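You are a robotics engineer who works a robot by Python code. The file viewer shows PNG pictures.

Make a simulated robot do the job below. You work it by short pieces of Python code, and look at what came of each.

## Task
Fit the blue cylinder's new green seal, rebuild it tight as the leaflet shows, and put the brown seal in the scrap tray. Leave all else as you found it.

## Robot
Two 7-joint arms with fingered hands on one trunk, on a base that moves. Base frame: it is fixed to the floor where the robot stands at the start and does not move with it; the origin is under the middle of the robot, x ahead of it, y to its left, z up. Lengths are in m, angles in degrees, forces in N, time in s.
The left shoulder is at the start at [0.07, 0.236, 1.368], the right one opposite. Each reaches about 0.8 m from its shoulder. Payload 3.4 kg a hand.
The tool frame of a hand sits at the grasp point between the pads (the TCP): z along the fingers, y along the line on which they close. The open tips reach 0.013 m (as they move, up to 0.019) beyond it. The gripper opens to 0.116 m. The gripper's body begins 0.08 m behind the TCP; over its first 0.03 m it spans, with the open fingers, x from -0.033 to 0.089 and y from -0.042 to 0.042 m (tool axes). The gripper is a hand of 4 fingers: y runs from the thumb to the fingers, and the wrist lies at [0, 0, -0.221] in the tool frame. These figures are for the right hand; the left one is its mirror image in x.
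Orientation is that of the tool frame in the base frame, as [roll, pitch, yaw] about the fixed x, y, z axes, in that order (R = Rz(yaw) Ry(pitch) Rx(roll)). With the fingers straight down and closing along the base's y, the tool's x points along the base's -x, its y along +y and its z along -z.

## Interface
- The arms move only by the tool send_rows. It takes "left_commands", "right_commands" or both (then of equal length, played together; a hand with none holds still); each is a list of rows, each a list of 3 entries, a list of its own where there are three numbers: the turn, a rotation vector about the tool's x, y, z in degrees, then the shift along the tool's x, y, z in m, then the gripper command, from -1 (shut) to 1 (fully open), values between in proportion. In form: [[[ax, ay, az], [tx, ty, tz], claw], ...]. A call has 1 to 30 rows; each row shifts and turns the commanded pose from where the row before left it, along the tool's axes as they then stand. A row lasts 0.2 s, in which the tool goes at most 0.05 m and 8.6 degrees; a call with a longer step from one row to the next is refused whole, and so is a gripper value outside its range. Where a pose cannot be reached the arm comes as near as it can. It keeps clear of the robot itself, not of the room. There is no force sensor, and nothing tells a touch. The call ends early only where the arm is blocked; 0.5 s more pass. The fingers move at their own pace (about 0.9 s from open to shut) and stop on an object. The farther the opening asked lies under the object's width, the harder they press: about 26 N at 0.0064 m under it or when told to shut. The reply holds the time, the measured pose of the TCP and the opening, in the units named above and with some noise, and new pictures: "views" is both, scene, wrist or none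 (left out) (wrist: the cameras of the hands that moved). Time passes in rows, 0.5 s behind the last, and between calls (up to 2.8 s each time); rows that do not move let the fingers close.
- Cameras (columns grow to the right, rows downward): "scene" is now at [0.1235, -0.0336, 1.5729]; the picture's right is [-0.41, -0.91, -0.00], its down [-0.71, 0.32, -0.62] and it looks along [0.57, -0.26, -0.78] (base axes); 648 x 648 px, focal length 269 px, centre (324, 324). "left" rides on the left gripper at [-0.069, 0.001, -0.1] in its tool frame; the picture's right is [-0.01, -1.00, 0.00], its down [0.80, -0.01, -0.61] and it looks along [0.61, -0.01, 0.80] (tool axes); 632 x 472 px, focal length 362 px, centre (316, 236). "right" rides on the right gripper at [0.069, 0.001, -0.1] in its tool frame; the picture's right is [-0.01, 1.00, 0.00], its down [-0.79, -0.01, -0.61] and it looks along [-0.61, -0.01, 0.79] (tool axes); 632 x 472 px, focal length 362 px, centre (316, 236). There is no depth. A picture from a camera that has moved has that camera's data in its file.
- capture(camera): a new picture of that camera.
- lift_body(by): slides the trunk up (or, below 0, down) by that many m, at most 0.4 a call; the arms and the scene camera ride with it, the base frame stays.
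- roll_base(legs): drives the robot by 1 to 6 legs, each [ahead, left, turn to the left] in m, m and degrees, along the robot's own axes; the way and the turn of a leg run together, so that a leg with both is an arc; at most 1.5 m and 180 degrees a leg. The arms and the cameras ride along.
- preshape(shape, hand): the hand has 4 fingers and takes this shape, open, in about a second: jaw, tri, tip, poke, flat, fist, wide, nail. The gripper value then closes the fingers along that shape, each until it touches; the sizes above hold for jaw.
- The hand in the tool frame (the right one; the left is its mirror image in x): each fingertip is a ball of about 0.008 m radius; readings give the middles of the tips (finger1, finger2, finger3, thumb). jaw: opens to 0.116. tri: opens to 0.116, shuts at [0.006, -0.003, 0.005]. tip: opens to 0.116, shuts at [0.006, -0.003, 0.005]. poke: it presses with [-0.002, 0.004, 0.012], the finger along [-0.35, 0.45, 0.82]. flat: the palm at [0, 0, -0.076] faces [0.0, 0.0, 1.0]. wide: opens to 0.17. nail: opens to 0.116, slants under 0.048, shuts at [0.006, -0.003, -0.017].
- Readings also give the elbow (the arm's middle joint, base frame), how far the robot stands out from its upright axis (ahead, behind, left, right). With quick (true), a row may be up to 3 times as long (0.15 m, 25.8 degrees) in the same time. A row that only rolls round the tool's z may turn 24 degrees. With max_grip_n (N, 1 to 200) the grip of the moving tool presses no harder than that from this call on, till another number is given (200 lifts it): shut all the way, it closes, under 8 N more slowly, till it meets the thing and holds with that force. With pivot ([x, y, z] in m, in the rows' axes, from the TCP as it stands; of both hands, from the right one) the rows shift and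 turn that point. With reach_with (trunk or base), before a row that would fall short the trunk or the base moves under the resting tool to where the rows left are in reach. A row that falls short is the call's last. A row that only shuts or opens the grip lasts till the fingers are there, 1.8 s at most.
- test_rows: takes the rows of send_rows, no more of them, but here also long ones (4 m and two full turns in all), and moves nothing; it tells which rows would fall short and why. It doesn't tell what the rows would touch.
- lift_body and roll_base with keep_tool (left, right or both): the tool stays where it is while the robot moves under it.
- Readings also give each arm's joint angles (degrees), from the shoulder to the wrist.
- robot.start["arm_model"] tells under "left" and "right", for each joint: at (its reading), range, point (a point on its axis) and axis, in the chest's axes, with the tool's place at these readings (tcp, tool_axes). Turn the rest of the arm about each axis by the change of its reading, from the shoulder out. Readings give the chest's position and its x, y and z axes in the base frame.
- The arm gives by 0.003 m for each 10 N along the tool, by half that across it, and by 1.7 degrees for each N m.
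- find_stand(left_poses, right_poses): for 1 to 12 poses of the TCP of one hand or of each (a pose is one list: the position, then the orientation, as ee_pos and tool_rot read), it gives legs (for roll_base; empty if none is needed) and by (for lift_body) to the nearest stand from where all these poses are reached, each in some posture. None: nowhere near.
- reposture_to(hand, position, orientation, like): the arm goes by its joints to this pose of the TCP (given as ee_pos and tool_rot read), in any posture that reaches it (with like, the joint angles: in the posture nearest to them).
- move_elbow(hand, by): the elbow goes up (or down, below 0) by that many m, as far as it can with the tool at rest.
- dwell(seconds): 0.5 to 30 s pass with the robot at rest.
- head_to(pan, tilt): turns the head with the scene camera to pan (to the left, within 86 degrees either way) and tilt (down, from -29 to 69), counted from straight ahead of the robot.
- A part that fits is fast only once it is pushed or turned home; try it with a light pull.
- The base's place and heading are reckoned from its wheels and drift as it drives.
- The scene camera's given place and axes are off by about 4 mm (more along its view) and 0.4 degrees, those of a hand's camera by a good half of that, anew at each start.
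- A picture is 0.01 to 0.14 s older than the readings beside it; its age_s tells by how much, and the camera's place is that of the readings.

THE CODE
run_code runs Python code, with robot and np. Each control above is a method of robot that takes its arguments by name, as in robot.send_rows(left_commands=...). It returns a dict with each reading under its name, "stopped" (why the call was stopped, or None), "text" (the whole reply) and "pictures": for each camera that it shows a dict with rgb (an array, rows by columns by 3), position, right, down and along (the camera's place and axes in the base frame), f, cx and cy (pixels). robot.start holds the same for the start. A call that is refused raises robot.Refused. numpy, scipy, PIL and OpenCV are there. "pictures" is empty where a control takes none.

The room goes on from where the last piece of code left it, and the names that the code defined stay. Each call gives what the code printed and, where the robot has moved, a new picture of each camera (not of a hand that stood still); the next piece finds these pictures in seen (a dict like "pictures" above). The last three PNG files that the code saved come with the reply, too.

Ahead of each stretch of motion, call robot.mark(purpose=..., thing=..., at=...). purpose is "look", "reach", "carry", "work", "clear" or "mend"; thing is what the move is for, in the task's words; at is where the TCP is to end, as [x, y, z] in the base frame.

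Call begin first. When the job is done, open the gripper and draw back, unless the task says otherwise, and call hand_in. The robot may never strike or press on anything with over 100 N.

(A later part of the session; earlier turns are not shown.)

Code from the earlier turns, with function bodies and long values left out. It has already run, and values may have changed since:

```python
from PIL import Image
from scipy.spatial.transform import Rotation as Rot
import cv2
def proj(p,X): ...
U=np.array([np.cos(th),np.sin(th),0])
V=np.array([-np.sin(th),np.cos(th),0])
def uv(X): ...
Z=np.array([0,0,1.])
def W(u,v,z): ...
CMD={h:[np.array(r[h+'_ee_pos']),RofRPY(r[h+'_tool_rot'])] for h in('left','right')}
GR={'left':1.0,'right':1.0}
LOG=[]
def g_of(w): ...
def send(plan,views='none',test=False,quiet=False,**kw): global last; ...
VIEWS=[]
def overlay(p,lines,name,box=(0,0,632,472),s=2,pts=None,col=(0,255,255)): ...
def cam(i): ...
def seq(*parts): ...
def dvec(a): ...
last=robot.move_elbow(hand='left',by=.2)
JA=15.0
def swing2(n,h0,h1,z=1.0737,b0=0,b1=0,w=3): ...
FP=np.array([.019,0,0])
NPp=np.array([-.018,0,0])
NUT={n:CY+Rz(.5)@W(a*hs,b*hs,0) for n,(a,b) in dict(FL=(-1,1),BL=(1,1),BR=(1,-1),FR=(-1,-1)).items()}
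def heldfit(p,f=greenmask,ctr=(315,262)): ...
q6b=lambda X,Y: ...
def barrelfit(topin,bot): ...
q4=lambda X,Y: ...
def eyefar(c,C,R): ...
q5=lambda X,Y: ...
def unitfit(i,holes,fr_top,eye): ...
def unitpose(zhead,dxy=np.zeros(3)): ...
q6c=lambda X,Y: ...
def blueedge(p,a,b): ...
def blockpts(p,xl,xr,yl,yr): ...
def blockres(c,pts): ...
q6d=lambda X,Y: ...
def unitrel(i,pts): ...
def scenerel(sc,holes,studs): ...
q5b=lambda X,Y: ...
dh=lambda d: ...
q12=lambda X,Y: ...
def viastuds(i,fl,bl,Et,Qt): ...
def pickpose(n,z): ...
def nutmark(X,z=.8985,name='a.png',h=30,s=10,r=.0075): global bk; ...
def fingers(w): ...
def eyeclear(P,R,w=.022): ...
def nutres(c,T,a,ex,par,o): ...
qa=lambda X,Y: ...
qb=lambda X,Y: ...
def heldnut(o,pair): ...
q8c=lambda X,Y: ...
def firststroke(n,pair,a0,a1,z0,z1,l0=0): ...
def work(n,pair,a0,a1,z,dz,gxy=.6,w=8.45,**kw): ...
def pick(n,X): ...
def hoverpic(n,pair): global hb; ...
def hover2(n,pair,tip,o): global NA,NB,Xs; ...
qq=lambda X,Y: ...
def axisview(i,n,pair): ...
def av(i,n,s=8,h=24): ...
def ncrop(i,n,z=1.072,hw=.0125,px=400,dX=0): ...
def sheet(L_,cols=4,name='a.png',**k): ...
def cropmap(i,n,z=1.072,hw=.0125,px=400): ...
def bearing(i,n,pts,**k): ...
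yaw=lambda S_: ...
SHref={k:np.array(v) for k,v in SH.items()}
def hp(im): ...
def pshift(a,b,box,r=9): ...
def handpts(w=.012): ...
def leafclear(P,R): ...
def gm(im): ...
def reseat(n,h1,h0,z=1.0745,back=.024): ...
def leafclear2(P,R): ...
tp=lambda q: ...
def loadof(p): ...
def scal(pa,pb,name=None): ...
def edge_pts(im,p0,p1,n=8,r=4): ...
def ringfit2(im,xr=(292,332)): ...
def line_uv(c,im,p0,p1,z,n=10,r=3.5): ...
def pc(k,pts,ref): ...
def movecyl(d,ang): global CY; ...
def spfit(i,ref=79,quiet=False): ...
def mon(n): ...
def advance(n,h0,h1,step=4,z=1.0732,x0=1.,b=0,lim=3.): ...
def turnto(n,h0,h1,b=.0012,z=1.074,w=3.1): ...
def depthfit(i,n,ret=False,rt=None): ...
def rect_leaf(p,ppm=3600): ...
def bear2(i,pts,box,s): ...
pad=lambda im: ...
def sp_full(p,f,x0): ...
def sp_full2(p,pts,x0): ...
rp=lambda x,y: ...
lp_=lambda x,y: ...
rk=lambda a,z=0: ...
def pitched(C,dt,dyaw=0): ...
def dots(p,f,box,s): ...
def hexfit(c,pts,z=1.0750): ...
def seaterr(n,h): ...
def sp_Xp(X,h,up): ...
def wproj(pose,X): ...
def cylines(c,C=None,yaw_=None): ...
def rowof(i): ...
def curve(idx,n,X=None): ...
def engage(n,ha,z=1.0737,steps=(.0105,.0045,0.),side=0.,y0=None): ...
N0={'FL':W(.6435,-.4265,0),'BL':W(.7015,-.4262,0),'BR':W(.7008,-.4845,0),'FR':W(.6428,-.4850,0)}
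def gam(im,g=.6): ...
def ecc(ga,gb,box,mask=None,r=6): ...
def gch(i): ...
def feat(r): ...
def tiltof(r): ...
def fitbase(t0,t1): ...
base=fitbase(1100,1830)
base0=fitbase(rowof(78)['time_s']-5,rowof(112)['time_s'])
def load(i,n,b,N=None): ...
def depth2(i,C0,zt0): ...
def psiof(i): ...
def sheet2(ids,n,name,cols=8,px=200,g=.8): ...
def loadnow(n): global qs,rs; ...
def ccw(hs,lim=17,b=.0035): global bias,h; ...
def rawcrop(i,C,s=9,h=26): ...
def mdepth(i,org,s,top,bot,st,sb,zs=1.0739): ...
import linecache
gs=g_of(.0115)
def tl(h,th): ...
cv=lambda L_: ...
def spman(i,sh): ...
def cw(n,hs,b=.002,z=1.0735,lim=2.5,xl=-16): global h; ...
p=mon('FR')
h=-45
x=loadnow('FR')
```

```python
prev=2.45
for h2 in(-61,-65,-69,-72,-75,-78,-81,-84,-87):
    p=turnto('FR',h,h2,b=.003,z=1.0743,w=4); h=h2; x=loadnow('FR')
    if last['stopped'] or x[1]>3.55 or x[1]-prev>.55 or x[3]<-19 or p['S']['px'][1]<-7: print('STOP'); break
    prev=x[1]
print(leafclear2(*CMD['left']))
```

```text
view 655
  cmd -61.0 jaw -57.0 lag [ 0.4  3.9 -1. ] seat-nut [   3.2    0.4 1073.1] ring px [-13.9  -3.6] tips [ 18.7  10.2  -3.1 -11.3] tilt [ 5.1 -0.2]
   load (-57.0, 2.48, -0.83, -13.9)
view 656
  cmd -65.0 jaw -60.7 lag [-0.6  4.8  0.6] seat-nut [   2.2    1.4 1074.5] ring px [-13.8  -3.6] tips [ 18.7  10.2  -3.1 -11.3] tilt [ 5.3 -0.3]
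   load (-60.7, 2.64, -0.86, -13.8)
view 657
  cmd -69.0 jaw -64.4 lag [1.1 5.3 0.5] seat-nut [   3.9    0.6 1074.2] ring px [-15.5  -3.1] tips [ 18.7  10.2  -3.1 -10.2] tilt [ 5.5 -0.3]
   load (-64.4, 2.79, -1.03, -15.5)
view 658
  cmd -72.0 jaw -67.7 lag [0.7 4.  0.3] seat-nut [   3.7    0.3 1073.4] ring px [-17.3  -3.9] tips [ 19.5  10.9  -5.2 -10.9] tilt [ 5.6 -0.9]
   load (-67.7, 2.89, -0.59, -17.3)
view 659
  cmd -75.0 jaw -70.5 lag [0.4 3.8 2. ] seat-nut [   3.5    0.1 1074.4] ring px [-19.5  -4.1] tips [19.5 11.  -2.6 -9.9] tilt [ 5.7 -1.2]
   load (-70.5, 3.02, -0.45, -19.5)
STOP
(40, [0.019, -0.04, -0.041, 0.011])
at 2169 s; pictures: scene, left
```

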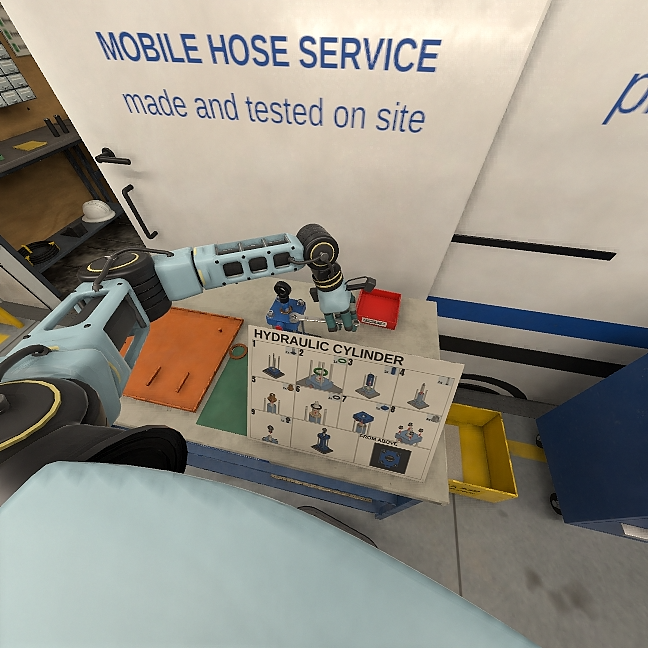

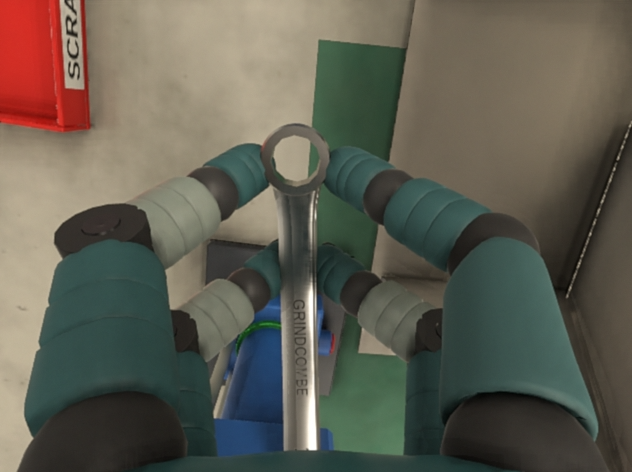

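```python
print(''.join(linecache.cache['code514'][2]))
print(type(LOG[0][0]), LOG[100][0] if len(str(LOG[100][0]))<600 else str(LOG[100][0])[:600]); print(list(LOG[100][1].keys()))
print(N0 and {k:uv(v).round(4) for k,v in N0.items()})
```

```text
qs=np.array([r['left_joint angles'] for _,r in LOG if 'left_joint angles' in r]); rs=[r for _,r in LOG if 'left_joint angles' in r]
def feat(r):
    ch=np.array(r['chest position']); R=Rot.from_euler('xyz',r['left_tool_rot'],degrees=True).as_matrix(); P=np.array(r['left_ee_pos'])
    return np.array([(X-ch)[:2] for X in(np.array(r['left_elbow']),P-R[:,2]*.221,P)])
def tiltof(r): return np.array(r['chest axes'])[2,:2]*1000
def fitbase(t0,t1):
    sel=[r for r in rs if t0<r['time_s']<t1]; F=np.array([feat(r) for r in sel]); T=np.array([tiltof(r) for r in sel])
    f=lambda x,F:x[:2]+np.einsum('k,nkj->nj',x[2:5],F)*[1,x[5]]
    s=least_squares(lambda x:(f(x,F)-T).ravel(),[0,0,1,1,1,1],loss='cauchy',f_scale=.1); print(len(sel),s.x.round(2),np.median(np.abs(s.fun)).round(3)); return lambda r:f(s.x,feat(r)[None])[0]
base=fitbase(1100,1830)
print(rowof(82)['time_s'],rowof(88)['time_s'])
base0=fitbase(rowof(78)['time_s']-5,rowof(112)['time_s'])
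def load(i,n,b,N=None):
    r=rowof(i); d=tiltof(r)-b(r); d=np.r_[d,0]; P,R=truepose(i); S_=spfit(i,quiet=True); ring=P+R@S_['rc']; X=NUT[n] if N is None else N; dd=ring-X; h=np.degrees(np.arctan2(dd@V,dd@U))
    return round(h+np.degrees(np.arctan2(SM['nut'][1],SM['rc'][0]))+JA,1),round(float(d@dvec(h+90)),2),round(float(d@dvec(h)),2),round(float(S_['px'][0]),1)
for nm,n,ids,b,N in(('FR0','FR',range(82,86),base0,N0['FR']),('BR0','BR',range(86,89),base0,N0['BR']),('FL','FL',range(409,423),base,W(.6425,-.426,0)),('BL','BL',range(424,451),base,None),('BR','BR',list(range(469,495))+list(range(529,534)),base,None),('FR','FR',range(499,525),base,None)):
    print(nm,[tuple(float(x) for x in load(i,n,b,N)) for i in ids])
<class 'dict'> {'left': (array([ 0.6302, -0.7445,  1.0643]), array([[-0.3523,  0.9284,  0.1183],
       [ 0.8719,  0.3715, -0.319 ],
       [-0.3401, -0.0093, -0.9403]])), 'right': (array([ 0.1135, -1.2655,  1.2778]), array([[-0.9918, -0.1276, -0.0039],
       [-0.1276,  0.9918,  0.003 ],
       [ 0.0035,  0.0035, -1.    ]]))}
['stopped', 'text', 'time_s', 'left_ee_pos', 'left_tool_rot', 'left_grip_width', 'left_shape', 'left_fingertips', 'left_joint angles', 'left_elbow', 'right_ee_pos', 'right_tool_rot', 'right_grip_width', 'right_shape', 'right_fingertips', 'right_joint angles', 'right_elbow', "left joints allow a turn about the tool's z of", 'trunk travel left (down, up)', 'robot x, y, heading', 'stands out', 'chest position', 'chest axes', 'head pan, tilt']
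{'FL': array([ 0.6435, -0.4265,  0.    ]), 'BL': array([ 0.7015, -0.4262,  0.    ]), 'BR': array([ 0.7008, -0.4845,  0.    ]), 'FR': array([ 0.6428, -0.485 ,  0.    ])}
at 2169 s; pictures: none, as the robot has not moved
```

```python
for nm,n,ids,b,N in(('FR0','FR',range(80,86),base0,N0['FR']),('BR0','BR',range(85,92),base0,N0['BR']),('FL','FL',range(409,423),base,W(.6425,-.426,0))):
    print(nm,[(i,)+tuple(float(x) for x in load(i,n,b,N)) for i in ids])
# every logged reading with the spanner on a nut in the first loosening
t0_,t1_=rowof(79)['time_s'],rowof(125)['time_s']; print(t0_,t1_)
for cm,r in LOG:
    if 'left_joint angles' in r and t0_<=r['time_s']<=t1_:
        R=Rot.from_euler('xyz',r['left_tool_rot'],degrees=True).as_matrix(); P=np.array(r['left_ee_pos']); seat=P+R@SHref['nut']; n=min(N0,key=lambda k:np.linalg.norm((seat-N0[k])[:2])); dist=np.linalg.norm((seat-N0[n])[:2])
        if dist<.012 and seat[2]<1.09:
            d=np.r_[tiltof(r)-base0(r),0]; dd=P-N0[n]; h_=np.degrees(np.arctan2(dd@V,dd@U)); print(r['time_s'],n,round(dist*1000,1),round(h_+JA,1),round(d@dvec(h_+90),2),round(d@dvec(h_),2),np.round(np.array(r['left_fingertips'])[:,1]*1000,1),round(seat[2],4))
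```

```text
FR0 [(80, 123.6, -0.09, 0.1, 0.0), (81, 114.3, -0.03, -0.04, 0.6), (82, -87.8, -0.03, -0.17, 0.9), (83, -90.0, 0.08, 0.95, 1.1), (84, -78.0, -1.45, 0.82, 9.4), (85, -43.5, -0.04, 0.85, 3.6)]
BR0 [(85, -65.6, 0.28, 0.81, 3.6), (86, -88.3, 0.03, -0.21, 3.5), (87, -75.8, -1.3, -0.49, 6.1), (88, -41.5, -0.01, 0.01, 4.0), (89, 172.5, -0.01, 0.0, 2.8), (90, 128.3, -0.1, 0.04, 2.7), (91, 128.1, 0.4, 0.01, 5.6)]
FL [(409, 148.3, -0.08, 0.19, 2.9), (410, 148.4, -0.13, 0.28, 2.1), (411, 112.6, -0.02, 0.89, 1.7), (412, 93.0, 0.02, 0.46, 1.8), (413, 67.5, -0.09, 0.76, 2.1), (414, 43.2, 0.1, 0.6, 2.1), (415, 32.5, 0.06, 1.65, 2.0), (416, 157.1, -0.18, -0.21, 1.9), (417, 151.7, 0.06, -0.07, 1.8), (418, 117.1, -0.0, 0.18, 1.6), (419, 105.2, 0.09, 0.6, 1.7), (420, 97.3, 3.84, 0.83, -14.8), (421, 97.5, 3.84, 0.84, -18.7), (422, 103.6, 0.05, 0.3, 0.2)]
229.6 414.0
242.6 FR 0.8 -88.5 0.08 0.95 [ 12.7   6.1  -5.4 -13.1] 1.0744
244.3 FR 2.8 -76.0 -1.47 0.8 [ 11.2   4.8  -5.4 -15.2] 1.0735
247.2 FR 1.5 -41.8 -0.05 0.85 [ 11.6   4.8  -5.4 -14. ] 1.0724
251.6 BR 0.6 -87.9 -0.03 -0.09 [ 11.6   4.8  -5.4 -14. ] 1.0741
253.4 BR 1.8 -73.9 -1.29 -0.51 [ 11.6   4.8  -4.9 -14. ] 1.075
256.6 BR 2.0 -39.6 -0.01 0.01 [ 11.6   4.8  -4.9 -14.2] 1.0721
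at 2169 s; pictures: none, as the robot has not moved
```

```python
def psiR(R): return np.degrees(np.arctan2(-(R[:,0]@V),-(R[:,0]@U)))
rows=[]; prev=None
for cm,r in LOG:
    if 'left_joint angles' not in r: continue
    R=Rot.from_euler('xyz',r['left_tool_rot'],degrees=True).as_matrix(); P=np.array(r['left_ee_pos']); ft=np.array(r['left_fingertips'])
    best=None
    for pair,j in((NPp,[0,3]),(FP,[1,2])):
        X=P+R@(pair+np.array([0,0,.005]))+Z*.005
        for n in N0:
            d=np.linalg.norm((X-(N0[n]+NUT[n])/2)[:2])
            if d<.009 and X[2]<1.10 and (best is None or d<best[0]): best=(d,n,X[2],(ft[j[0],1]-ft[j[1],1]-.016)*1000)
    ps=psiR(R)
    if best and r['time_s']>1000: rows.append((r['time_s'],best[1],round(ps),round(((ps-prev)+180)%360-180),round(best[2],4),round(best[3],1)))
    prev=ps
cur=None; s=''
for t,n,ps,d,z,gap in rows:
    if n!=cur: s+='\n== %s t=%.0f: '%(n,t); cur=n
    if gap<12: s+='[%d%+d z%.1f g%.0f] '%(ps,d,(z-1)*1000,gap)
    else: s+='o%d '%ps
print(s)
```

```text
== FR t=1067: [76+0 z90.6 g6] [76+0 z85.5 g6] [-19-95 z82.6 g8] o101 [-19-120 z81.8 g8] o101 [-19-120 z82.2 g7] o101 [-19-120 z80.6 g8] o101 [-19-120 z80.9 g8] o101 [-19-120 z81.0 g8] o101 [-19-120 z80.3 g9] o101 [-19-120 z79.3 g8] o101 [-19-120 z77.9 g11] o102 [-19-120 z77.7 g6] o102 [-19-120 z78.2 g8] o101 [-19-120 z77.0 g9] o101 [-19-120 z78.9 g4] o102 [-19-120 z83.0 g-2] o102 o82 [-19-102 z77.7 g8] o99 [-19-118 z76.9 g8] 
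== FL t=1204: [-1+0 z92.6 g8] [-1+0 z92.6 g8] [-1+0 z87.1 g8] [-100-99 z81.9 g7] o20 [-100-120 z81.1 g8] o20 [-100-120 z80.7 g7] o20 [-100-120 z80.1 g6] o20 [-100-120 z80.2 g5] o20 [-100-120 z79.6 g6] o20 [-100-120 z79.3 g8] o20 [-100-120 z79.0 g6] o20 [-100-120 z79.1 g6] o21 [-100-120 z78.5 g9] o20 [-100-120 z78.4 g8] o20 [-100-120 z78.9 g10] o20 [-99-120 z76.9 g9] o20 [-99-120 z77.8 g7] o-9 [-100-90 z78.6 g4] o-7 o10 [-100-110 z77.4 g7] 
== BR t=1351: [1+0 z93.3 g9] [1+0 z84.4 g9] [-101-102 z81.9 g9] o19 [-101-120 z80.9 g8] o19 [-101-120 z81.2 g9] o19 [-101-120 z80.9 g8] o19 [-101-120 z80.6 g8] o20 [-101-120 z79.8 g10] o20 [-101-120 z78.9 g9] o20 [-101-120 z78.9 g9] o20 [-101-120 z79.3 g7] o19 [-100-120 z78.3 g6] o20 [-101-120 z79.0 g8] o19 [-101-120 z78.3 g8] o19 [-100-120 z77.1 g9] o20 [-101-120 z77.7 g8] o20 [-100-120 z77.6 g9] o20 [-101-120 z77.5 g7] 
== BL t=1490: [80+0 z93.2 g8] [80+0 z93.1 g8] [80+0 z82.7 g7] [-18-98 z83.0 g6] o102 [-18-120 z80.4 g8] o102 [-18-120 z80.4 g8] o102 [-18-120 z79.5 g9] o103 [-18-120 z78.9 g8] o102 [-18-120 z78.5 g9] o103 [-17-120 z79.2 g9] o103 [-18-120 z78.7 g9] o102 [-18-120 z79.5 g12] o103 [-18-120 z79.2 g9] o103 [-17-120 z77.4 g10] o103 [-18-121 z77.9 g10] o102 [-17-120 z78.9 g11] o103 [-17-120 z79.0 g9] o103 [-17-120 z78.5 g9] 
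== FR t=1889: o-10 o-15 [99+114 z77.9 g7] o-21 [99+120 z80.0 g10] o-21 [99+120 z80.3 g8] o-21 [99+120 z79.0 g9] o-21 [99+120 z79.7 g8] o-21 [99+120 z81.6 g7] o-21 [99+120 z83.0 g7] o-21 [99+120 z81.0 g6] o-21 [99+120 z82.1 g7] o-21 [99+120 z82.1 g8] o-22 [99+120 z82.4 g8] o-21 [99+120 z83.1 g9] o-21 [99+120 z82.9 g8] o-21 [98+120 z84.5 g8] [98+0 z86.8 g8] o98 [-22-120 z84.3 g9] o99 [-22-120 z83.0 g8] o98 [-22-120 z81.9 g8] o99 [-22-120 z82.4 g8] o101 [-19-119 z81.4 g7] o100 [-18-119 z78.3 g7] o101 [-18-119 z80.6 g7] o101 [-18-119 z78.8 g8] o101 [-19-119 z80.8 g7] o101 [-18-119 z79.0 g9] o101 [-18-119 z79.2 g7] o101 [-18-119 z77.7 g6] o101 [-18-119 z78.2 g7] o101 [-18-119 z76.5 g5] o-10
at 2169 s; pictures: none, as the robot has not moved
```

```python
rows=[]; prev=0
tv={}
for i in range(len(VIEWS)):
    try: tv.setdefault(rowof(i)['time_s'],[]).append(i)
    except Exception: pass
for cm,r in LOG:
    if 'left_joint angles' not in r: continue
    R=Rot.from_euler('xyz',r['left_tool_rot'],degrees=True).as_matrix(); P=np.array(r['left_ee_pos']); ft=np.array(r['left_fingertips'])
    best=None
    for pair,j in((NPp,[0,3]),(FP,[1,2])):
        X=P+R@(pair+np.array([0,0,.005]))+Z*.005
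        for n in N0:
            d=np.linalg.norm((X-(N0[n]+NUT[n])/2)[:2])
            if d<.010 and X[2]<1.10 and (best is None or d<best[0]): best=(d,n,X[2],(ft[j[0],1]-ft[j[1],1]-.016)*1000)
    ps=psiR(R)
    if best: rows.append((r['time_s'],best[1],round(ps),round(((ps-prev)+180)%360-180),round(best[2],4),round(best[3],1)))
    prev=ps
cur=None; s=''
for t,n,ps,d,z,gap in rows:
    if n!=cur: s+='\n== %s t=%.0f: '%(n,t); cur=n
    v=tv.get(t,'')
    if gap<12: s+='[%d%+d z%.1f g%.0f]%s '%(ps,d,(z-1)*1000,gap,v)
    else: s+='o%d%s '%(ps,v)
print(s)
```

```text
== BL t=274: o12[93] [12+0 z76.0 g12][94] [80+68 z79.4 g10][95] o-8[96] [-8+0 z80.3 g11][97] [82+90 z79.3 g9][98] o18[99] [18+0 z77.9 g6][100] [60+42 z77.0 g5][101] o-12[102] [-12+0 z78.4 g7][103] [86+98 z77.9 g6][104] o86[105] [86+0 z77.8 g4][106] [86+0 z78.3 g8][107] [86+0 z77.8 g4][108] o-5[109, 110, 111] o-12[113] o-12 o-12 [86+98 z81.5 g8][114] o-12[115] [86+98 z87.2 g-4][116] o-12[117] [86+98 z88.0 g-2][118] o-12[119] [86+98 z80.8 g6][120] o-12[121] [86+98 z80.0 g8][122] o-12[123] [86+98 z80.5 g6][124] o-12[125] [86+98 z82.4 g7][126] o-12[127] [86+98 z81.2 g9][128] o-12[129] [86+98 z83.2 g8][130] o-12[131] [86+98 z84.0 g7][132] o-12[133] [86+98 z81.9 g8][134] o-12[135] [86+98 z84.0 g8][136] [86+0 z87.3 g8][137] 
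== BR t=480: o-80[140] o-84[141] [14+98 z78.9 g8][142] o-84[143] [14+98 z80.4 g9][144] o-98[145] [13+111 z79.7 g8][146] o-98[147] [13+111 z79.4 g8] o-98[148] [13+111 z80.1 g7] o-97[149] [13+110 z85.2 g1] o-98[150] o13[151] o-98[152] [13+111 z79.9 g7][153] o-98[154] [13+111 z78.8 g8][155] o-98[156] [13+112 z80.3 g7] o-80[157] [19+98 z81.1 g7][158] o-104[159] [19+122 z81.8 g8][160] o-102[161] [21+123 z83.7 g8] o-102[162] [21+122 z83.7 g6][163] [21+0 z89.5 g6][164] 
== FL t=615: o-100[167] o-96[168] [24+120 z79.1 g7][169] o-97[170] [23+120 z77.7 g3][171] o-97[172] [23+120 z80.3 g9][173] o-97[174] [23+120 z80.1 g7][175] o-97[176] [23+120 z81.3 g7] o-97[177] [23+120 z79.9 g7] o-97[178] [23+120 z82.0 g9] o-97[179] [23+120 z81.2 g8] o-97[180] [23+120 z80.4 g8] o-97[181] [23+120 z81.6 g8] o-97[182] [23+120 z81.5 g7] o-97[183] [23+120 z84.3 g9] o-97[184] [23+120 z82.7 g10] o-97[185] [23+120 z84.6 g7][186] o-97[187] [23+120 z82.6 g7][188] [23+0 z84.6 g7][189] [23+0 z86.7 g7][190] 
== FR t=744: o10[193] o12[194] [96+84 z78.0 g8][195] o-24[196] [96+120 z79.7 g6][197] o-24[198] [96+120 z79.1 g9][199] o-23[200] [97+120 z78.2 g7] o-23[201] [97+120 z79.4 g7] o-23[202] [97+120 z78.4 g8] o-23[203] [97+120 z81.3 g9] o-23[204] [97+120 z81.9 g9] o-23[205] [97+120 z81.6 g7] o-23[206] [97+120 z82.0 g7] o-23[207] [97+120 z82.8 g9] o-24[208] [96+120 z81.6 g8] o-23[209] [96+120 z84.7 g8] o-23[210] [96+120 z83.5 g10] o-23[211] [96+120 z83.1 g7][212] [96+0 z87.9 g7][213] [76+0 z90.6 g6][293] [76+0 z85.5 g6][294] [-19-95 z82.6 g8][295] o101[296] [-19-120 z81.8 g8] o101[297] [-19-120 z82.2 g7] o101[298] [-19-120 z80.6 g8] o101[299] [-19-120 z80.9 g8] o101[300] [-19-120 z81.0 g8][301] o101[302] [-19-120 z80.3 g9] o101[303] [-19-120 z79.3 g8] o101[304] [-19-120 z77.9 g11] o102[305] [-19-120 z77.7 g6] o102[306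] [-19-120 z78.2 g8] o101[307] [-19-120 z77.0 g9] o101[308] [-19-120 z78.9 g4][309] o102[310] [-19-120 z83.0 g-2][311] o102[312] o82[313] [-19-102 z77.7 g8][314] o99[315] [-19-118 z76.9 g8][316] 
== FL t=1204: [-1+0 z92.6 g8][320] [-1+0 z92.6 g8][321, 322] [-1+0 z87.1 g8][323] [-100-99 z81.9 g7][324] o20[325] [-100-120 z81.1 g8] o20[326] [-100-120 z80.7 g7] o20[327] [-100-120 z80.1 g6] o20[328] [-100-120 z80.2 g5] o20[329] [-100-120 z79.6 g6] o20[330] [-100-120 z79.3 g8][331] o20[332] [-100-120 z79.0 g6] o20[333] [-100-120 z79.1 g6] o21[334] [-100-120 z78.5 g9] o20[335] [-100-120 z78.4 g8] o20[336] [-100-120 z78.9 g10] o20[337] [-99-120 z76.9 g9] o20[338] [-99-120 z77.8 g7][339] o-9[340] [-100-90 z78.6 g4][341] o-7[342] o10[343] [-100-110 z77.4 g7][344] 
== BR t=1351: [1+0 z93.3 g9][348] [1+0 z84.4 g9][349] [-101-102 z81.9 g9][350] o19[351] [-101-120 z80.9 g8] o19[352] [-101-120 z81.2 g9] o19[353] [-101-120 z80.9 g8] o19[354] [-101-120 z80.6 g8] o20[355] [-101-120 z79.8 g10] o20[356] [-101-120 z78.9 g9][357] o20[358] [-101-120 z78.9 g9][53, 359] o20[360] [-101-120 z79.3 g7][361] o19[362] [-100-120 z78.3 g6][363] o20[364] [-101-120 z79.0 g8][365] o19[366] [-101-120 z78.3 g8][367] o19[368] [-100-120 z77.1 g9][369] o20[370] [-101-120 z77.7 g8][371] o20[372] [-100-120 z77.6 g9][373] o20[374] [-101-120 z77.5 g7][375] 
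== BL t=1490: [80+0 z93.2 g8][379] [80+0 z93.1 g8][380] [80+0 z82.7 g7][381] [-18-98 z83.0 g6][382] o102[383] [-18-120 z80.4 g8] o102[384] [-18-120 z80.4 g8] o102[385] [-18-120 z79.5 g9] o103[386] [-18-120 z78.9 g8] o102[387] [-18-120 z78.5 g9] o103[388] [-17-120 z79.2 g9] o103[389] [-18-120 z78.7 g9][390] o102[391] [-18-120 z79.5 g12][392] o103[393] [-18-120 z79.2 g9][394] o103[395] [-17-120 z77.4 g10][396] o103[397] [-18-121 z77.9 g10][398] o102[399] [-17-120 z78.9 g11][400] o103[401] [-17-120 z79.0 g9][402] o103[403] [-17-120 z78.5 g9][404] 
== FR t=1889: o-10[575] o-15[576] [99+114 z77.9 g7][577] o-21[578] [99+120 z80.0 g10] o-21[579] [99+120 z80.3 g8] o-21[580] [99+120 z79.0 g9] o-21[581] [99+120 z79.7 g8][582] o-21[583] [99+120 z81.6 g7][584] o-21[585] [99+120 z83.0 g7][586] o-21[587] [99+120 z81.0 g6][588] o-21[589] [99+120 z82.1 g7][590] o-21[591] [99+120 z82.1 g8][592] o-22[593] [99+120 z82.4 g8][594] o-21[595] [99+120 z83.1 g9][596] o-21[597] [99+120 z82.9 g8][598] o-21[599] [98+120 z84.5 g8][600] [98+0 z86.8 g8][601] o98[602] [-22-120 z84.3 g9][603] o99[604] [-22-120 z83.0 g8] o98[605] [-22-120 z81.9 g8] o99[606] [-22-120 z82.4 g8][607] o101[608] [-19-119 z81.4 g7] o100[609] [-18-119 z78.3 g7] o101[610] [-18-119 z80.6 g7] o101[611] [-18-119 z78.8 g8][612] o101[613] [-19-119 z80.8 g7] o101[614] [-18-119 z79.0 g9] o101[615] [-18-119 z79.2 g7] o101[616] [-18-119 z77.7 g6][617] o101[618] [-18-119 z78.2 g7][619] o101[620] [-18-119 z76.5 g5][621] o-10[622]
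at 2169 s; pictures: none, as the robot has not moved
```

```python
def series(nm,ids,C):
    out=[]
    for i in ids:
        try: d=depth2(i,C,0); out.append('%d:%d/%.2f/%.3f(%d)'%(i,d[1],d[2],d[4],d[5]))
        except Exception as e: out.append('%d:x'%i)
    print(nm,' '.join(out))
series('FR orig',[194,196,198]+list(range(200,212)),N0['FR'])
series('FR mend off',[576,578,579,580,581,583,585,587,589,591,593,595,597,599,602],NUT['FR'])
series('FR old on',[296,297,298,299,300,302,303,304,305,306,307,308,310,312,315],N0['FR'])
series('BL on',[383,384,385,386,387,388,389,391,393,395,397,399,401,403],W(.7003,-.4265,0))
series('BR on',[351,352,353,354,355,356,358,360,362,364,366,368,370,372,374],N0['BR'])
series('FL on',[325,326,327,328,329,330,332,333,334,335,336,337,338,340,343],W(.6425,-.4262,0))
```

```text
FR orig 194:5/1.66/2.684(29) 196:43/1.44/1.957(21) 198:36/2.23/2.229(16) 200:36/-3.27/2.187(31) 201:34/1.36/3.319(33) 202:21/-0.48/2.242(30) 203:25/1.99/2.698(33) 204:55/-1.56/2.293(17) 205:57/-5.57/2.492(26) 206:38/4.51/2.624(34) 207:32/3.88/2.362(32) 208:29/4.51/2.038(69) 209:40/3.78/3.568(19) 210:40/-9.19/2.311(34) 211:46/3.20/2.169(18)
FR mend off 576:44/-0.88/1.838(52) 578:36/0.71/2.130(58) 579:50/-1.43/2.223(25) 580:41/-0.08/1.902(58) 581:33/0.55/1.838(55) 583:33/1.58/1.877(59) 585:33/1.00/2.106(53) 587:31/1.67/1.971(55) 589:34/2.04/2.003(62) 591:34/-1.01/2.124(35) 593:34/2.28/2.133(61) 595:22/-0.74/3.289(20) 597:45/3.36/2.491(33) 599:38/3.08/2.064(52) 602:38/5.16/1.994(52)
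FR old on 296:44/6.85/2.328(53) 297:43/6.69/2.280(45) 298:44/5.58/2.188(43) 299:44/5.31/2.217(50) 300:42/5.40/2.259(55) 302:44/4.86/2.220(53) 303:45/3.76/2.203(50) 304:44/3.43/2.208(51) 305:48/2.57/2.191(50) 306:47/2.33/2.203(55) 307:45/1.99/2.159(43) 308:42/1.64/2.147(51) 310:47/1.43/2.175(60) 312:24/-0.46/2.123(50) 315:36/0.80/2.170(53)
BL on 383:48/1.90/2.408(4) 384:39/0.95/4.634(3) 385:21/-0.28/2.266(5) 386:22/-1.34/2.831(5) 387:59/1.76/6.637(7) 388:46/1.86/1.813(13) 389:32/1.33/7.604(5) 391:37/-1.91/2.273(10) 393:39/1.03/2.328(4) 395:44/2.68/2.093(23) 397:44/-1.53/2.215(4) 399:44/1.63/2.636(26) 401:60/0.47/2.429(29) 403:1/1.40/2.386(28)
BR on 351:59/-2.82/2.238(11) 352:16/-2.42/1.730(16) 353:54/2.78/2.267(10) 354:15/1.12/3.502(12) 355:14/0.75/2.312(9) 356:0/-0.65/2.190(5) 358:14/-1.30/2.204(5) 360:41/-1.32/3.052(5) 362:53/1.00/2.065(8) 364:27/1.99/2.580(19) 366:22/1.71/2.244(14) 368:17/2.20/2.372(13) 370:23/2.48/2.340(52) 372:58/2.37/2.234(43) 374:21/2.20/2.187(47)
FL on 325:58/-5.08/2.419(25) 326:10/-1.40/2.545(28) 327:58/6.09/2.623(16) 328:47/-2.60/2.498(18) 329:0/0.02/2.595(20) 330:28/2.42/2.732(25) 332:50/-1.48/2.698(17) 333:45/1.21/2.320(22) 334:36/-2.04/2.246(18) 335:59/0.45/2.459(18) 336:30/-2.67/2.105(22) 337:7/-8.96/1.932(16) 338:59/0.50/2.510(13) 340:25/-0.72/1.892(42) 343:44/-5.01/2.550(20)
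at 2169 s; pictures: none, as the robot has not moved
```

```python
def crop2(i,C,px=300,hw=.0125,g=.75):
    VIEWS[i].setdefault('load',20); c=cam(i); X=C*[1,1,0]+Z*1.074; q=proj(c,X); d=(X-np.array(c['position']))@np.array(c['along']); s=px/(2*hw*c['f']/d)
    M=np.array([[s,0,px/2-s*(q[0]-.5)],[0,s,px/2-s*(q[1]-.5)]]); im=gam(cv2.warpAffine(VIEWS[i]['rgb'],M,(px,px),flags=cv2.INTER_CUBIC),g); im=np.ascontiguousarray(im)
    cv2.putText(im,str(i),(5,22),cv2.FONT_HERSHEY_SIMPLEX,.7,(255,255,0),2); return im
A=[crop2(i,N0['FR']) for i in(194,196,198,200,201,202)]; B=[crop2(i,NUT['FR']) for i in(622,576,578,579,580,581)]
C_=[crop2(i,N0['FR']) for i in(206,207,208,209,210,211)]; D=[crop2(i,NUT['FR']) for i in(591,593,595,597,599,602)]
Image.fromarray(np.vstack([np.hstack(x) for x in(A,B,C_,D)])).save('u1.png')
```

```text
at 2169 s; pictures: u1.png
```

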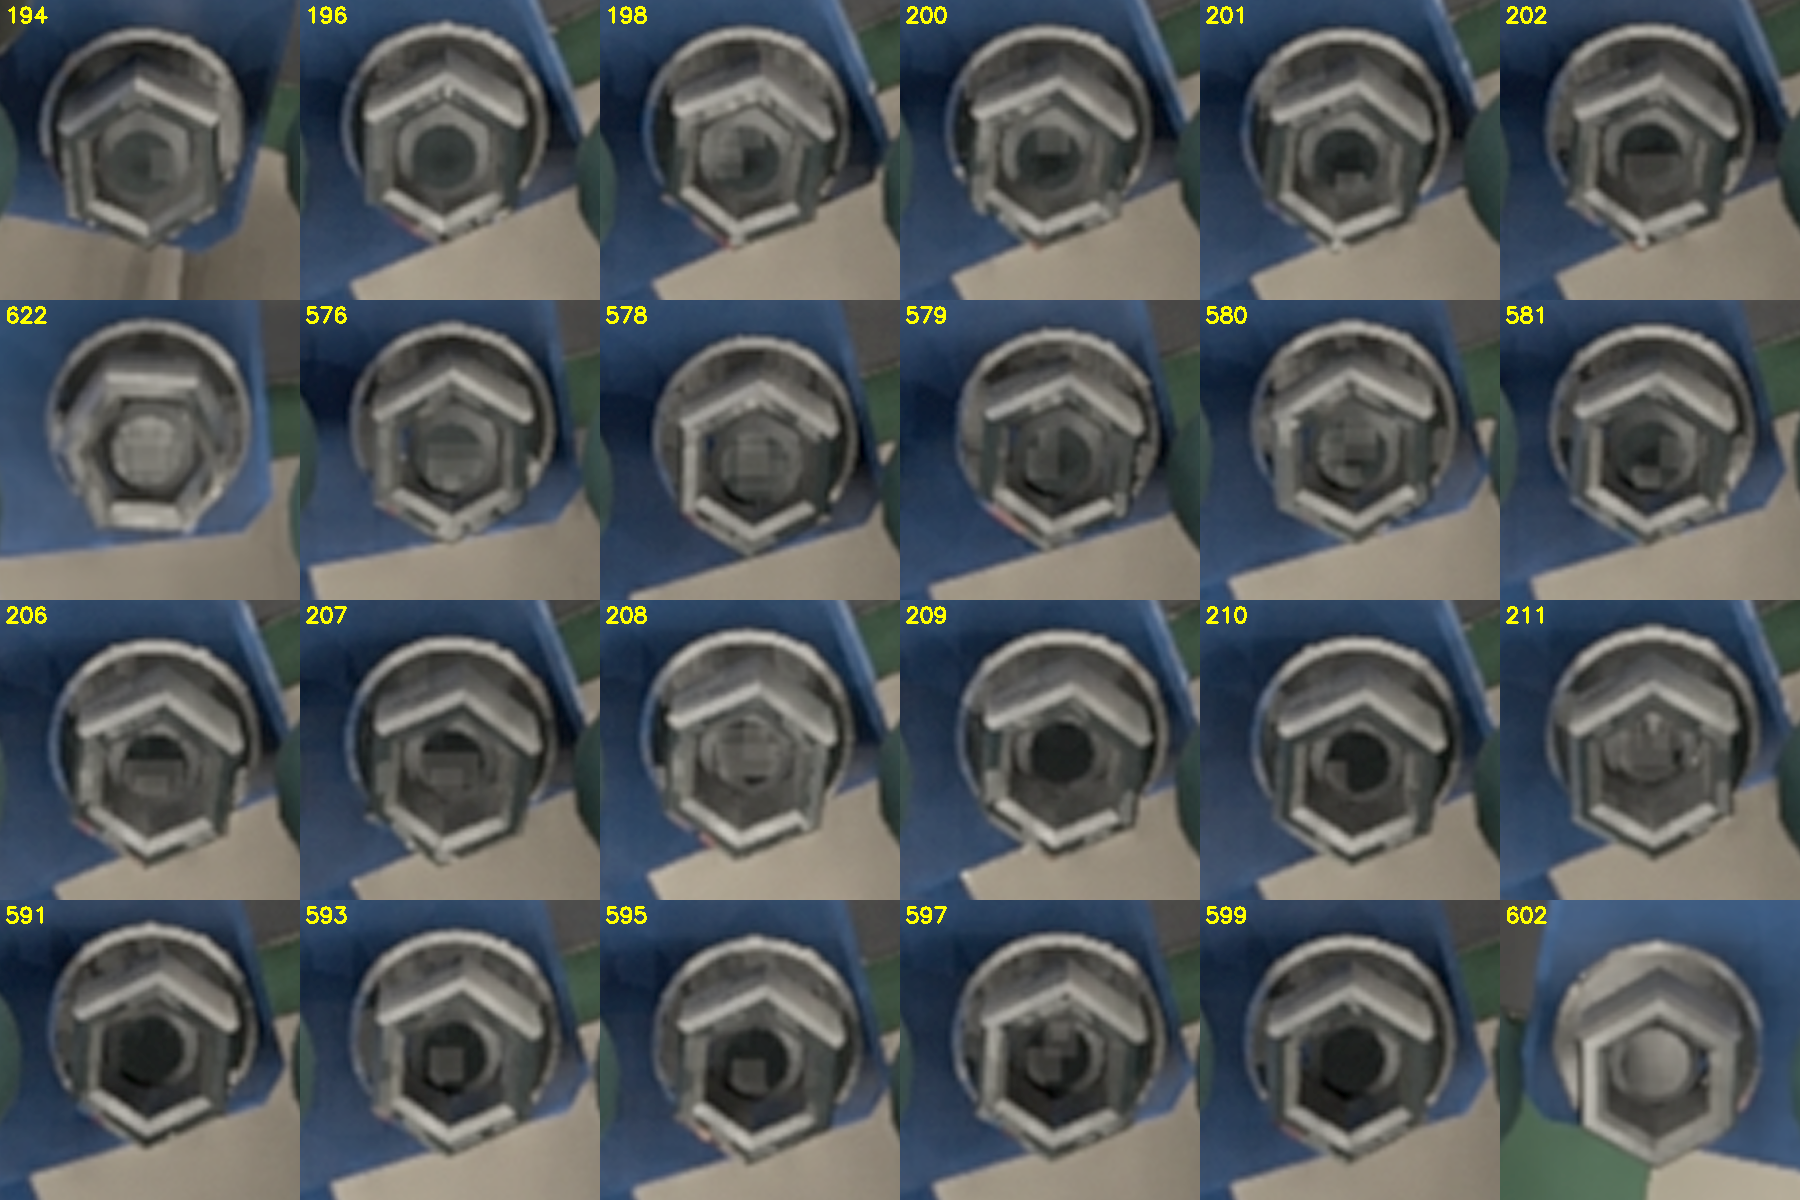

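```python
def rect(i,C,z,hw=.022,px=440,yaw=0,g=.75):
    VIEWS[i].setdefault('load',20); c=cam(i); t=(np.arange(px)+.5)/px*2*hw-hw; a,b=np.meshgrid(-t,-t)  # up = +u, left = +v
    e1,e2=dvec(yaw),dvec(yaw+90); X=C*[1,1,0]+Z*z+b.reshape(-1,1)*e1+a.reshape(-1,1)*e2; q=(proj(c,X)-.5).astype(np.float32).reshape(px,px,2)
    im=np.ascontiguousarray(gam(cv2.remap(VIEWS[i]['rgb'],q[...,0],q[...,1],cv2.INTER_CUBIC),g)); cv2.putText(im,str(i),(5,22),cv2.FONT_HERSHEY_SIMPLEX,.7,(255,255,0),2); return im
A=[rect(i,N0['FR'],1.063) for i in(193,194,196,198)]; B=[rect(i,NUT['FR'],1.063,yaw=-2) for i in(575,622,576,578)]; C_=[rect(i,N0['FR'],1.063) for i in(308,310,312,315)]
Image.fromarray(np.vstack([np.hstack(x) for x in(A,B,C_)])).save('u2.png')
```

```text
at 2169 s; pictures: u2.png
```

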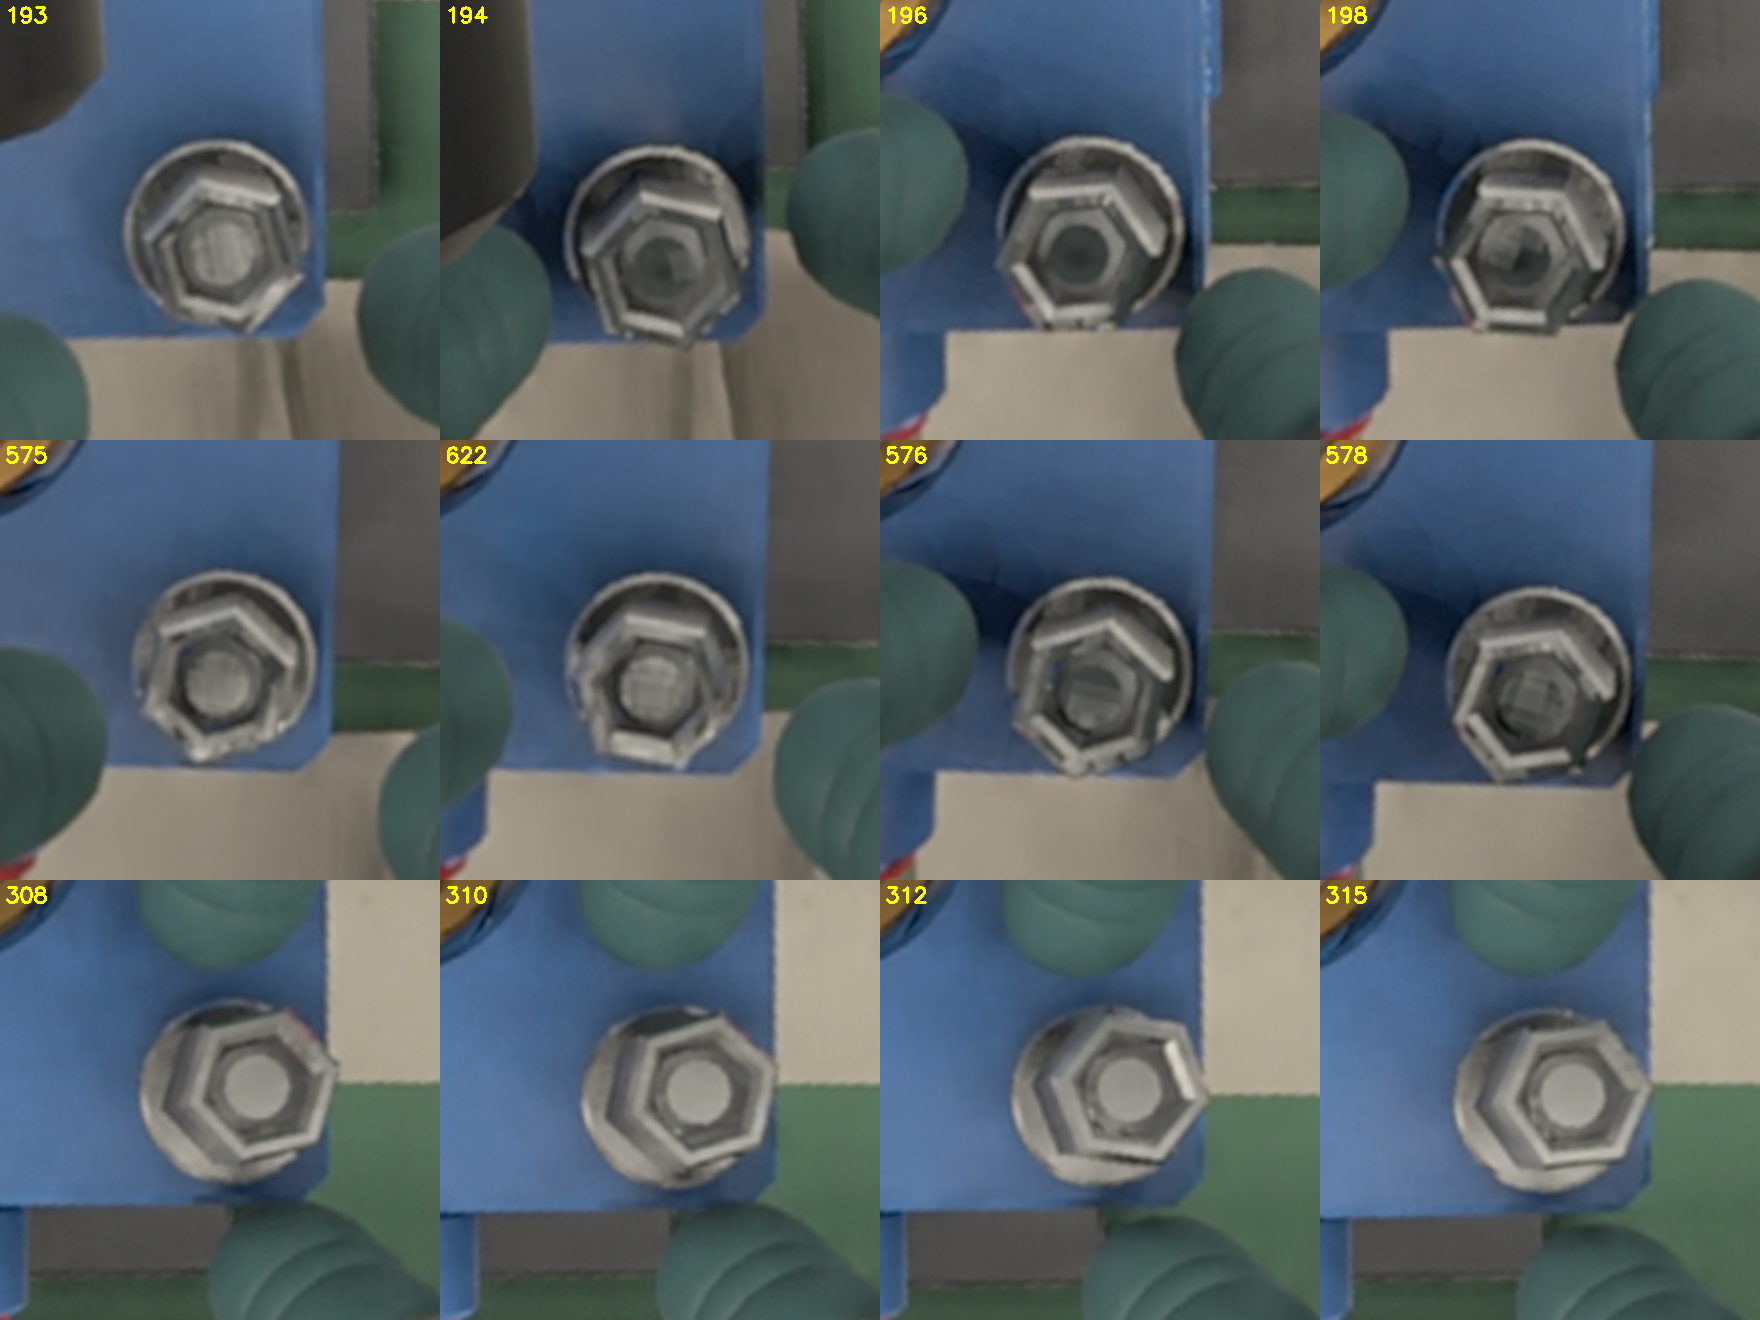

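```python
A=[crop2(i,NUT[n],px=420,hw=.0105,g=1) for i,n in((495,'BR'),(525,'BR'),(626,'BR'))]; B=[crop2(i,NUT[n],px=420,hw=.0105,g=1) for i,n in((495,'FR'),(525,'FR'),(626,'FR'))]
A.append(crop2(572,NUT['FL'],px=420,hw=.0105,g=1)); B.append(crop2(572,NUT['BL'],px=420,hw=.0105,g=1))
Image.fromarray(np.vstack([np.hstack(x) for x in(A,B)])).save('u3.png')
vis=[]
for i in range(0,195):
    try:
        p=VIEWS[i]
        for n in N0:
            X=N0[n]+Z*1.0755; q=proj(p,X); d=np.array(p['position'])-X
            if 20<q[0]<610 and 20<q[1]<450 and np.linalg.norm(d)<.26 and (X-np.array(p['position']))@np.array(p['along'])>0: vis.append((i,n,round(np.degrees(np.arccos(d[2]/np.linalg.norm(d)))),round(np.linalg.norm(d),2)))
    except Exception as e: pass
print([v for v in vis if v[2]>28])
```

```text
5, np.float64(0.18)), (114, 'FL', 45, np.float64(0.15)), (114, 'BL', 40, np.float64(0.14)), (114, 'BR', 54, np.float64(0.18)), (114, 'FR', 56, np.float64(0.19)), (115, 'FL', 53, np.float64(0.18)), (115, 'BL', 38, np.float64(0.14)), (115, 'BR', 41, np.float64(0.14)), (115, 'FR', 54, np.float64(0.18)), (116, 'FL', 44, np.float64(0.15)), (116, 'BL', 38, np.float64(0.14)), (116, 'BR', 53, np.float64(0.18)), (116, 'FR', 55, np.float64(0.19)), (117, 'FL', 53, np.float64(0.18)), (117, 'BL', 38, np.float64(0.14)), (117, 'BR', 41, np.float64(0.14)), (117, 'FR', 54, np.float64(0.18)), (118, 'FL', 44, np.float64(0.15)), (118, 'BL', 38, np.float64(0.14)), (118, 'BR', 52, np.float64(0.18)), (118, 'FR', 55, np.float64(0.19)), (119, 'FL', 53, np.float64(0.18)), (119, 'BL', 39, np.float64(0.14)), (119, 'BR', 41, np.float64(0.14)), (119, 'FR', 54, np.float64(0.18)), (120, 'FL', 46, np.float64(0.15)), (120, 'BL', 40, np.float64(0.14)), (120, 'BR', 55, np.float64(0.18)), (120, 'FR', 57, np.float64(0.19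)), (121, 'FL', 54, np.float64(0.18)), (121, 'BL', 39, np.float64(0.14)), (121, 'BR', 42, np.float64(0.14)), (121, 'FR', 55, np.float64(0.18)), (122, 'FL', 46, np.float64(0.15)), (122, 'BL', 41, np.float64(0.14)), (122, 'BR', 55, np.float64(0.18)), (122, 'FR', 57, np.float64(0.19)), (123, 'FL', 54, np.float64(0.18)), (123, 'BL', 39, np.float64(0.14)), (123, 'BR', 42, np.float64(0.14)), (123, 'FR', 55, np.float64(0.18)), (124, 'FL', 47, np.float64(0.15)), (124, 'BL', 42, np.float64(0.14)), (124, 'BR', 55, np.float64(0.18)), (124, 'FR', 58, np.float64(0.2)), (125, 'FL', 54, np.float64(0.18)), (125, 'BL', 39, np.float64(0.14)), (125, 'BR', 42, np.float64(0.14)), (125, 'FR', 55, np.float64(0.18)), (126, 'FL', 46, np.float64(0.15)), (126, 'BL', 40, np.float64(0.14)), (126, 'BR', 55, np.float64(0.18)), (126, 'FR', 57, np.float64(0.19)), (127, 'FL', 53, np.float64(0.18)), (127, 'BL', 38, np.float64(0.14)), (127, 'BR', 41, np.float64(0.14)), (127, 'FR', 54, np.float64(0.18)), (128, 'FL', 46, np.float64(0.15)), (128, 'BL', 41, np.float64(0.14)), (128, 'BR', 55, np.float64(0.18)), (128, 'FR', 57, np.float64(0.19)), (129, 'FL', 54, np.float64(0.18)), (129, 'BL', 40, np.float64(0.14)), (129, 'BR', 42, np.float64(0.14)), (129, 'FR', 55, np.float64(0.18)), (130, 'FL', 45, np.float64(0.15)), (130, 'BL', 40, np.float64(0.14)), (130, 'BR', 54, np.float64(0.18)), (130, 'FR', 56, np.float64(0.19)), (131, 'FL', 53, np.float64(0.18)), (131, 'BL', 39, np.float64(0.14)), (131, 'BR', 41, np.float64(0.14)), (131, 'FR', 54, np.float64(0.18)), (132, 'FL', 45, np.float64(0.15)), (132, 'BL', 40, np.float64(0.14)), (132, 'BR', 54, np.float64(0.18)), (132, 'FR', 56, np.float64(0.19)), (133, 'FL', 53, np.float64(0.18)), (133, 'BL', 38, np.float64(0.14)), (133, 'BR', 42, np.float64(0.14)), (133, 'FR', 54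, np.float64(0.18)), (134, 'FL', 46, np.float64(0.15)), (134, 'BL', 40, np.float64(0.14)), (134, 'BR', 54, np.float64(0.18)), (134, 'FR', 57, np.float64(0.19)), (135, 'FL', 53, np.float64(0.18)), (135, 'BL', 39, np.float64(0.14)), (135, 'BR', 41, np.float64(0.14)), (135, 'FR', 54, np.float64(0.18)), (136, 'FL', 46, np.float64(0.15)), (136, 'BL', 40, np.float64(0.14)), (136, 'BR', 54, np.float64(0.18)), (136, 'FR', 57, np.float64(0.19)), (137, 'FL', 44, np.float64(0.15)), (137, 'BL', 39, np.float64(0.14)), (137, 'BR', 53, np.float64(0.18)), (137, 'FR', 55, np.float64(0.19)), (140, 'FL', 55, np.float64(0.21)), (140, 'BL', 52, np.float64(0.19)), (140, 'BR', 39, np.float64(0.15)), (140, 'FR', 46, np.float64(0.17)), (141, 'FL', 56, np.float64(0.19)), (141, 'BL', 54, np.float64(0.18)), (141, 'BR', 39, np.float64(0.13)), (141, 'FR', 46, np.float64(0.15)), (142, 'FL', 55, np.float64(0.18)), (142, 'BL', 41, np.float64(0.14)), (142, 'BR', 41, np.float64(0.13)), (142, 'FR', 55, np.float64(0.18)), (143, 'FL', 57, np.float64(0.19)), (143, 'BL', 54, np.float64(0.18)), (143, 'BR', 40, np.float64(0.14)), (143, 'FR', 46, np.float64(0.15)), (144, 'FL', 55, np.float64(0.18)), (144, 'BL', 41, np.float64(0.14)), (144, 'BR', 40, np.float64(0.13)), (144, 'FR', 54, np.float64(0.18)), (145, 'FL', 56, np.float64(0.18)), (145, 'BL', 54, np.float64(0.18)), (145, 'BR', 40, np.float64(0.14)), (145, 'FR', 43, np.float64(0.14)), (146, 'FL', 55, np.float64(0.18)), (146, 'BL', 41, np.float64(0.14)), (146, 'BR', 40, np.float64(0.13)), (146, 'FR', 54, np.float64(0.18)), (147, 'FL', 56, np.float64(0.18)), (147, 'BL', 55, np.float64(0.18)), (147, 'BR', 41, np.float64(0.14)), (147, 'FR', 44, np.float64(0.14)), (148, 'FL', 55, np.float64(0.18)), (148, 'BL', 55, np.float64(0.18)), (148, 'BR', 40, np.float64(0.14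)), (148, 'FR', 43, np.float64(0.14)), (149, 'FL', 55, np.float64(0.18)), (149, 'BL', 54, np.float64(0.18)), (149, 'BR', 40, np.float64(0.14)), (149, 'FR', 43, np.float64(0.14)), (150, 'FL', 55, np.float64(0.18)), (150, 'BL', 54, np.float64(0.18)), (150, 'BR', 40, np.float64(0.14)), (150, 'FR', 43, np.float64(0.14)), (151, 'FL', 55, np.float64(0.18)), (151, 'BL', 42, np.float64(0.14)), (151, 'BR', 42, np.float64(0.14)), (151, 'FR', 55, np.float64(0.18)), (152, 'FL', 56, np.float64(0.18)), (152, 'BL', 55, np.float64(0.18)), (152, 'BR', 41, np.float64(0.13)), (152, 'FR', 43, np.float64(0.14)), (153, 'FL', 55, np.float64(0.18)), (153, 'BL', 42, np.float64(0.14)), (153, 'BR', 41, np.float64(0.14)), (153, 'FR', 55, np.float64(0.18)), (154, 'FL', 55, np.float64(0.18)), (154, 'BL', 54, np.float64(0.18)), (154, 'BR', 40, np.float64(0.14)), (154, 'FR', 43, np.float64(0.14)), (155, 'FL', 55, np.float64(0.18)), (155, 'BL', 41, np.float64(0.14)), (155, 'BR', 40, np.float64(0.14)), (155, 'FR', 54, np.float64(0.18)), (156, 'FL', 56, np.float64(0.18)), (156, 'BL', 55, np.float64(0.18)), (156, 'BR', 41, np.float64(0.13)), (156, 'FR', 44, np.float64(0.14)), (157, 'FL', 63, np.float64(0.2)), (157, 'BL', 61, np.float64(0.19)), (157, 'BR', 49, np.float64(0.14)), (157, 'FR', 55, np.float64(0.16)), (158, 'FL', 61, np.float64(0.18)), (158, 'BL', 48, np.float64(0.13)), (158, 'BR', 50, np.float64(0.14)), (158, 'FR', 61, np.float64(0.18)), (159, 'FL', 61, np.float64(0.18)), (159, 'BL', 61, np.float64(0.18)), (159, 'BR', 50, np.float64(0.14)), (159, 'FR', 50, np.float64(0.14)), (160, 'FL', 61, np.float64(0.18)), (160, 'BL', 49, np.float64(0.13)), (160, 'BR', 50, np.float64(0.14)), (160, 'FR', 61, np.float64(0.18)), (161, 'FL', 61, np.float64(0.19)), (161, 'BL', 61, np.float64(0.18)), (161, 'BR', 49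, np.float64(0.14)), (161, 'FR', 50, np.float64(0.14)), (162, 'FL', 61, np.float64(0.19)), (162, 'BL', 61, np.float64(0.18)), (162, 'BR', 49, np.float64(0.14)), (162, 'FR', 50, np.float64(0.14)), (163, 'FL', 60, np.float64(0.18)), (163, 'BL', 47, np.float64(0.13)), (163, 'BR', 49, np.float64(0.14)), (163, 'FR', 61, np.float64(0.18)), (164, 'FL', 59, np.float64(0.18)), (164, 'BL', 46, np.float64(0.14)), (164, 'BR', 48, np.float64(0.14)), (164, 'FR', 59, np.float64(0.19)), (167, 'BL', 30, np.float64(0.14)), (168, 'BL', 32, np.float64(0.13)), (169, 'BR', 36, np.float64(0.13)), (169, 'FR', 36, np.float64(0.13)), (170, 'BL', 33, np.float64(0.13)), (171, 'FR', 36, np.float64(0.13)), (172, 'BL', 34, np.float64(0.13)), (173, 'BR', 35, np.float64(0.14)), (173, 'FR', 35, np.float64(0.14)), (174, 'BL', 32, np.float64(0.13)), (175, 'BR', 35, np.float64(0.13)), (175, 'FR', 36, np.float64(0.13)), (176, 'BL', 33, np.float64(0.13)), (177, 'BL', 33, np.float64(0.13)), (178, 'BL', 33, np.float64(0.13)), (179, 'BL', 33, np.float64(0.14)), (180, 'BL', 33, np.float64(0.13)), (181, 'BL', 32, np.float64(0.13)), (182, 'BL', 32, np.float64(0.13)), (183, 'BL', 33, np.float64(0.13)), (184, 'BL', 32, np.float64(0.14)), (185, 'BL', 32, np.float64(0.13)), (186, 'BR', 33, np.float64(0.14)), (186, 'FR', 33, np.float64(0.14)), (187, 'BL', 32, np.float64(0.14)), (188, 'BR', 34, np.float64(0.14)), (188, 'FR', 34, np.float64(0.14)), (189, 'BR', 33, np.float64(0.14)), (189, 'FR', 34, np.float64(0.14)), (190, 'BR', 32, np.float64(0.14)), (190, 'FR', 32, np.float64(0.14)), (194, 'FL', 29, np.float64(0.12))]
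at 2169 s; pictures: u3.png
```

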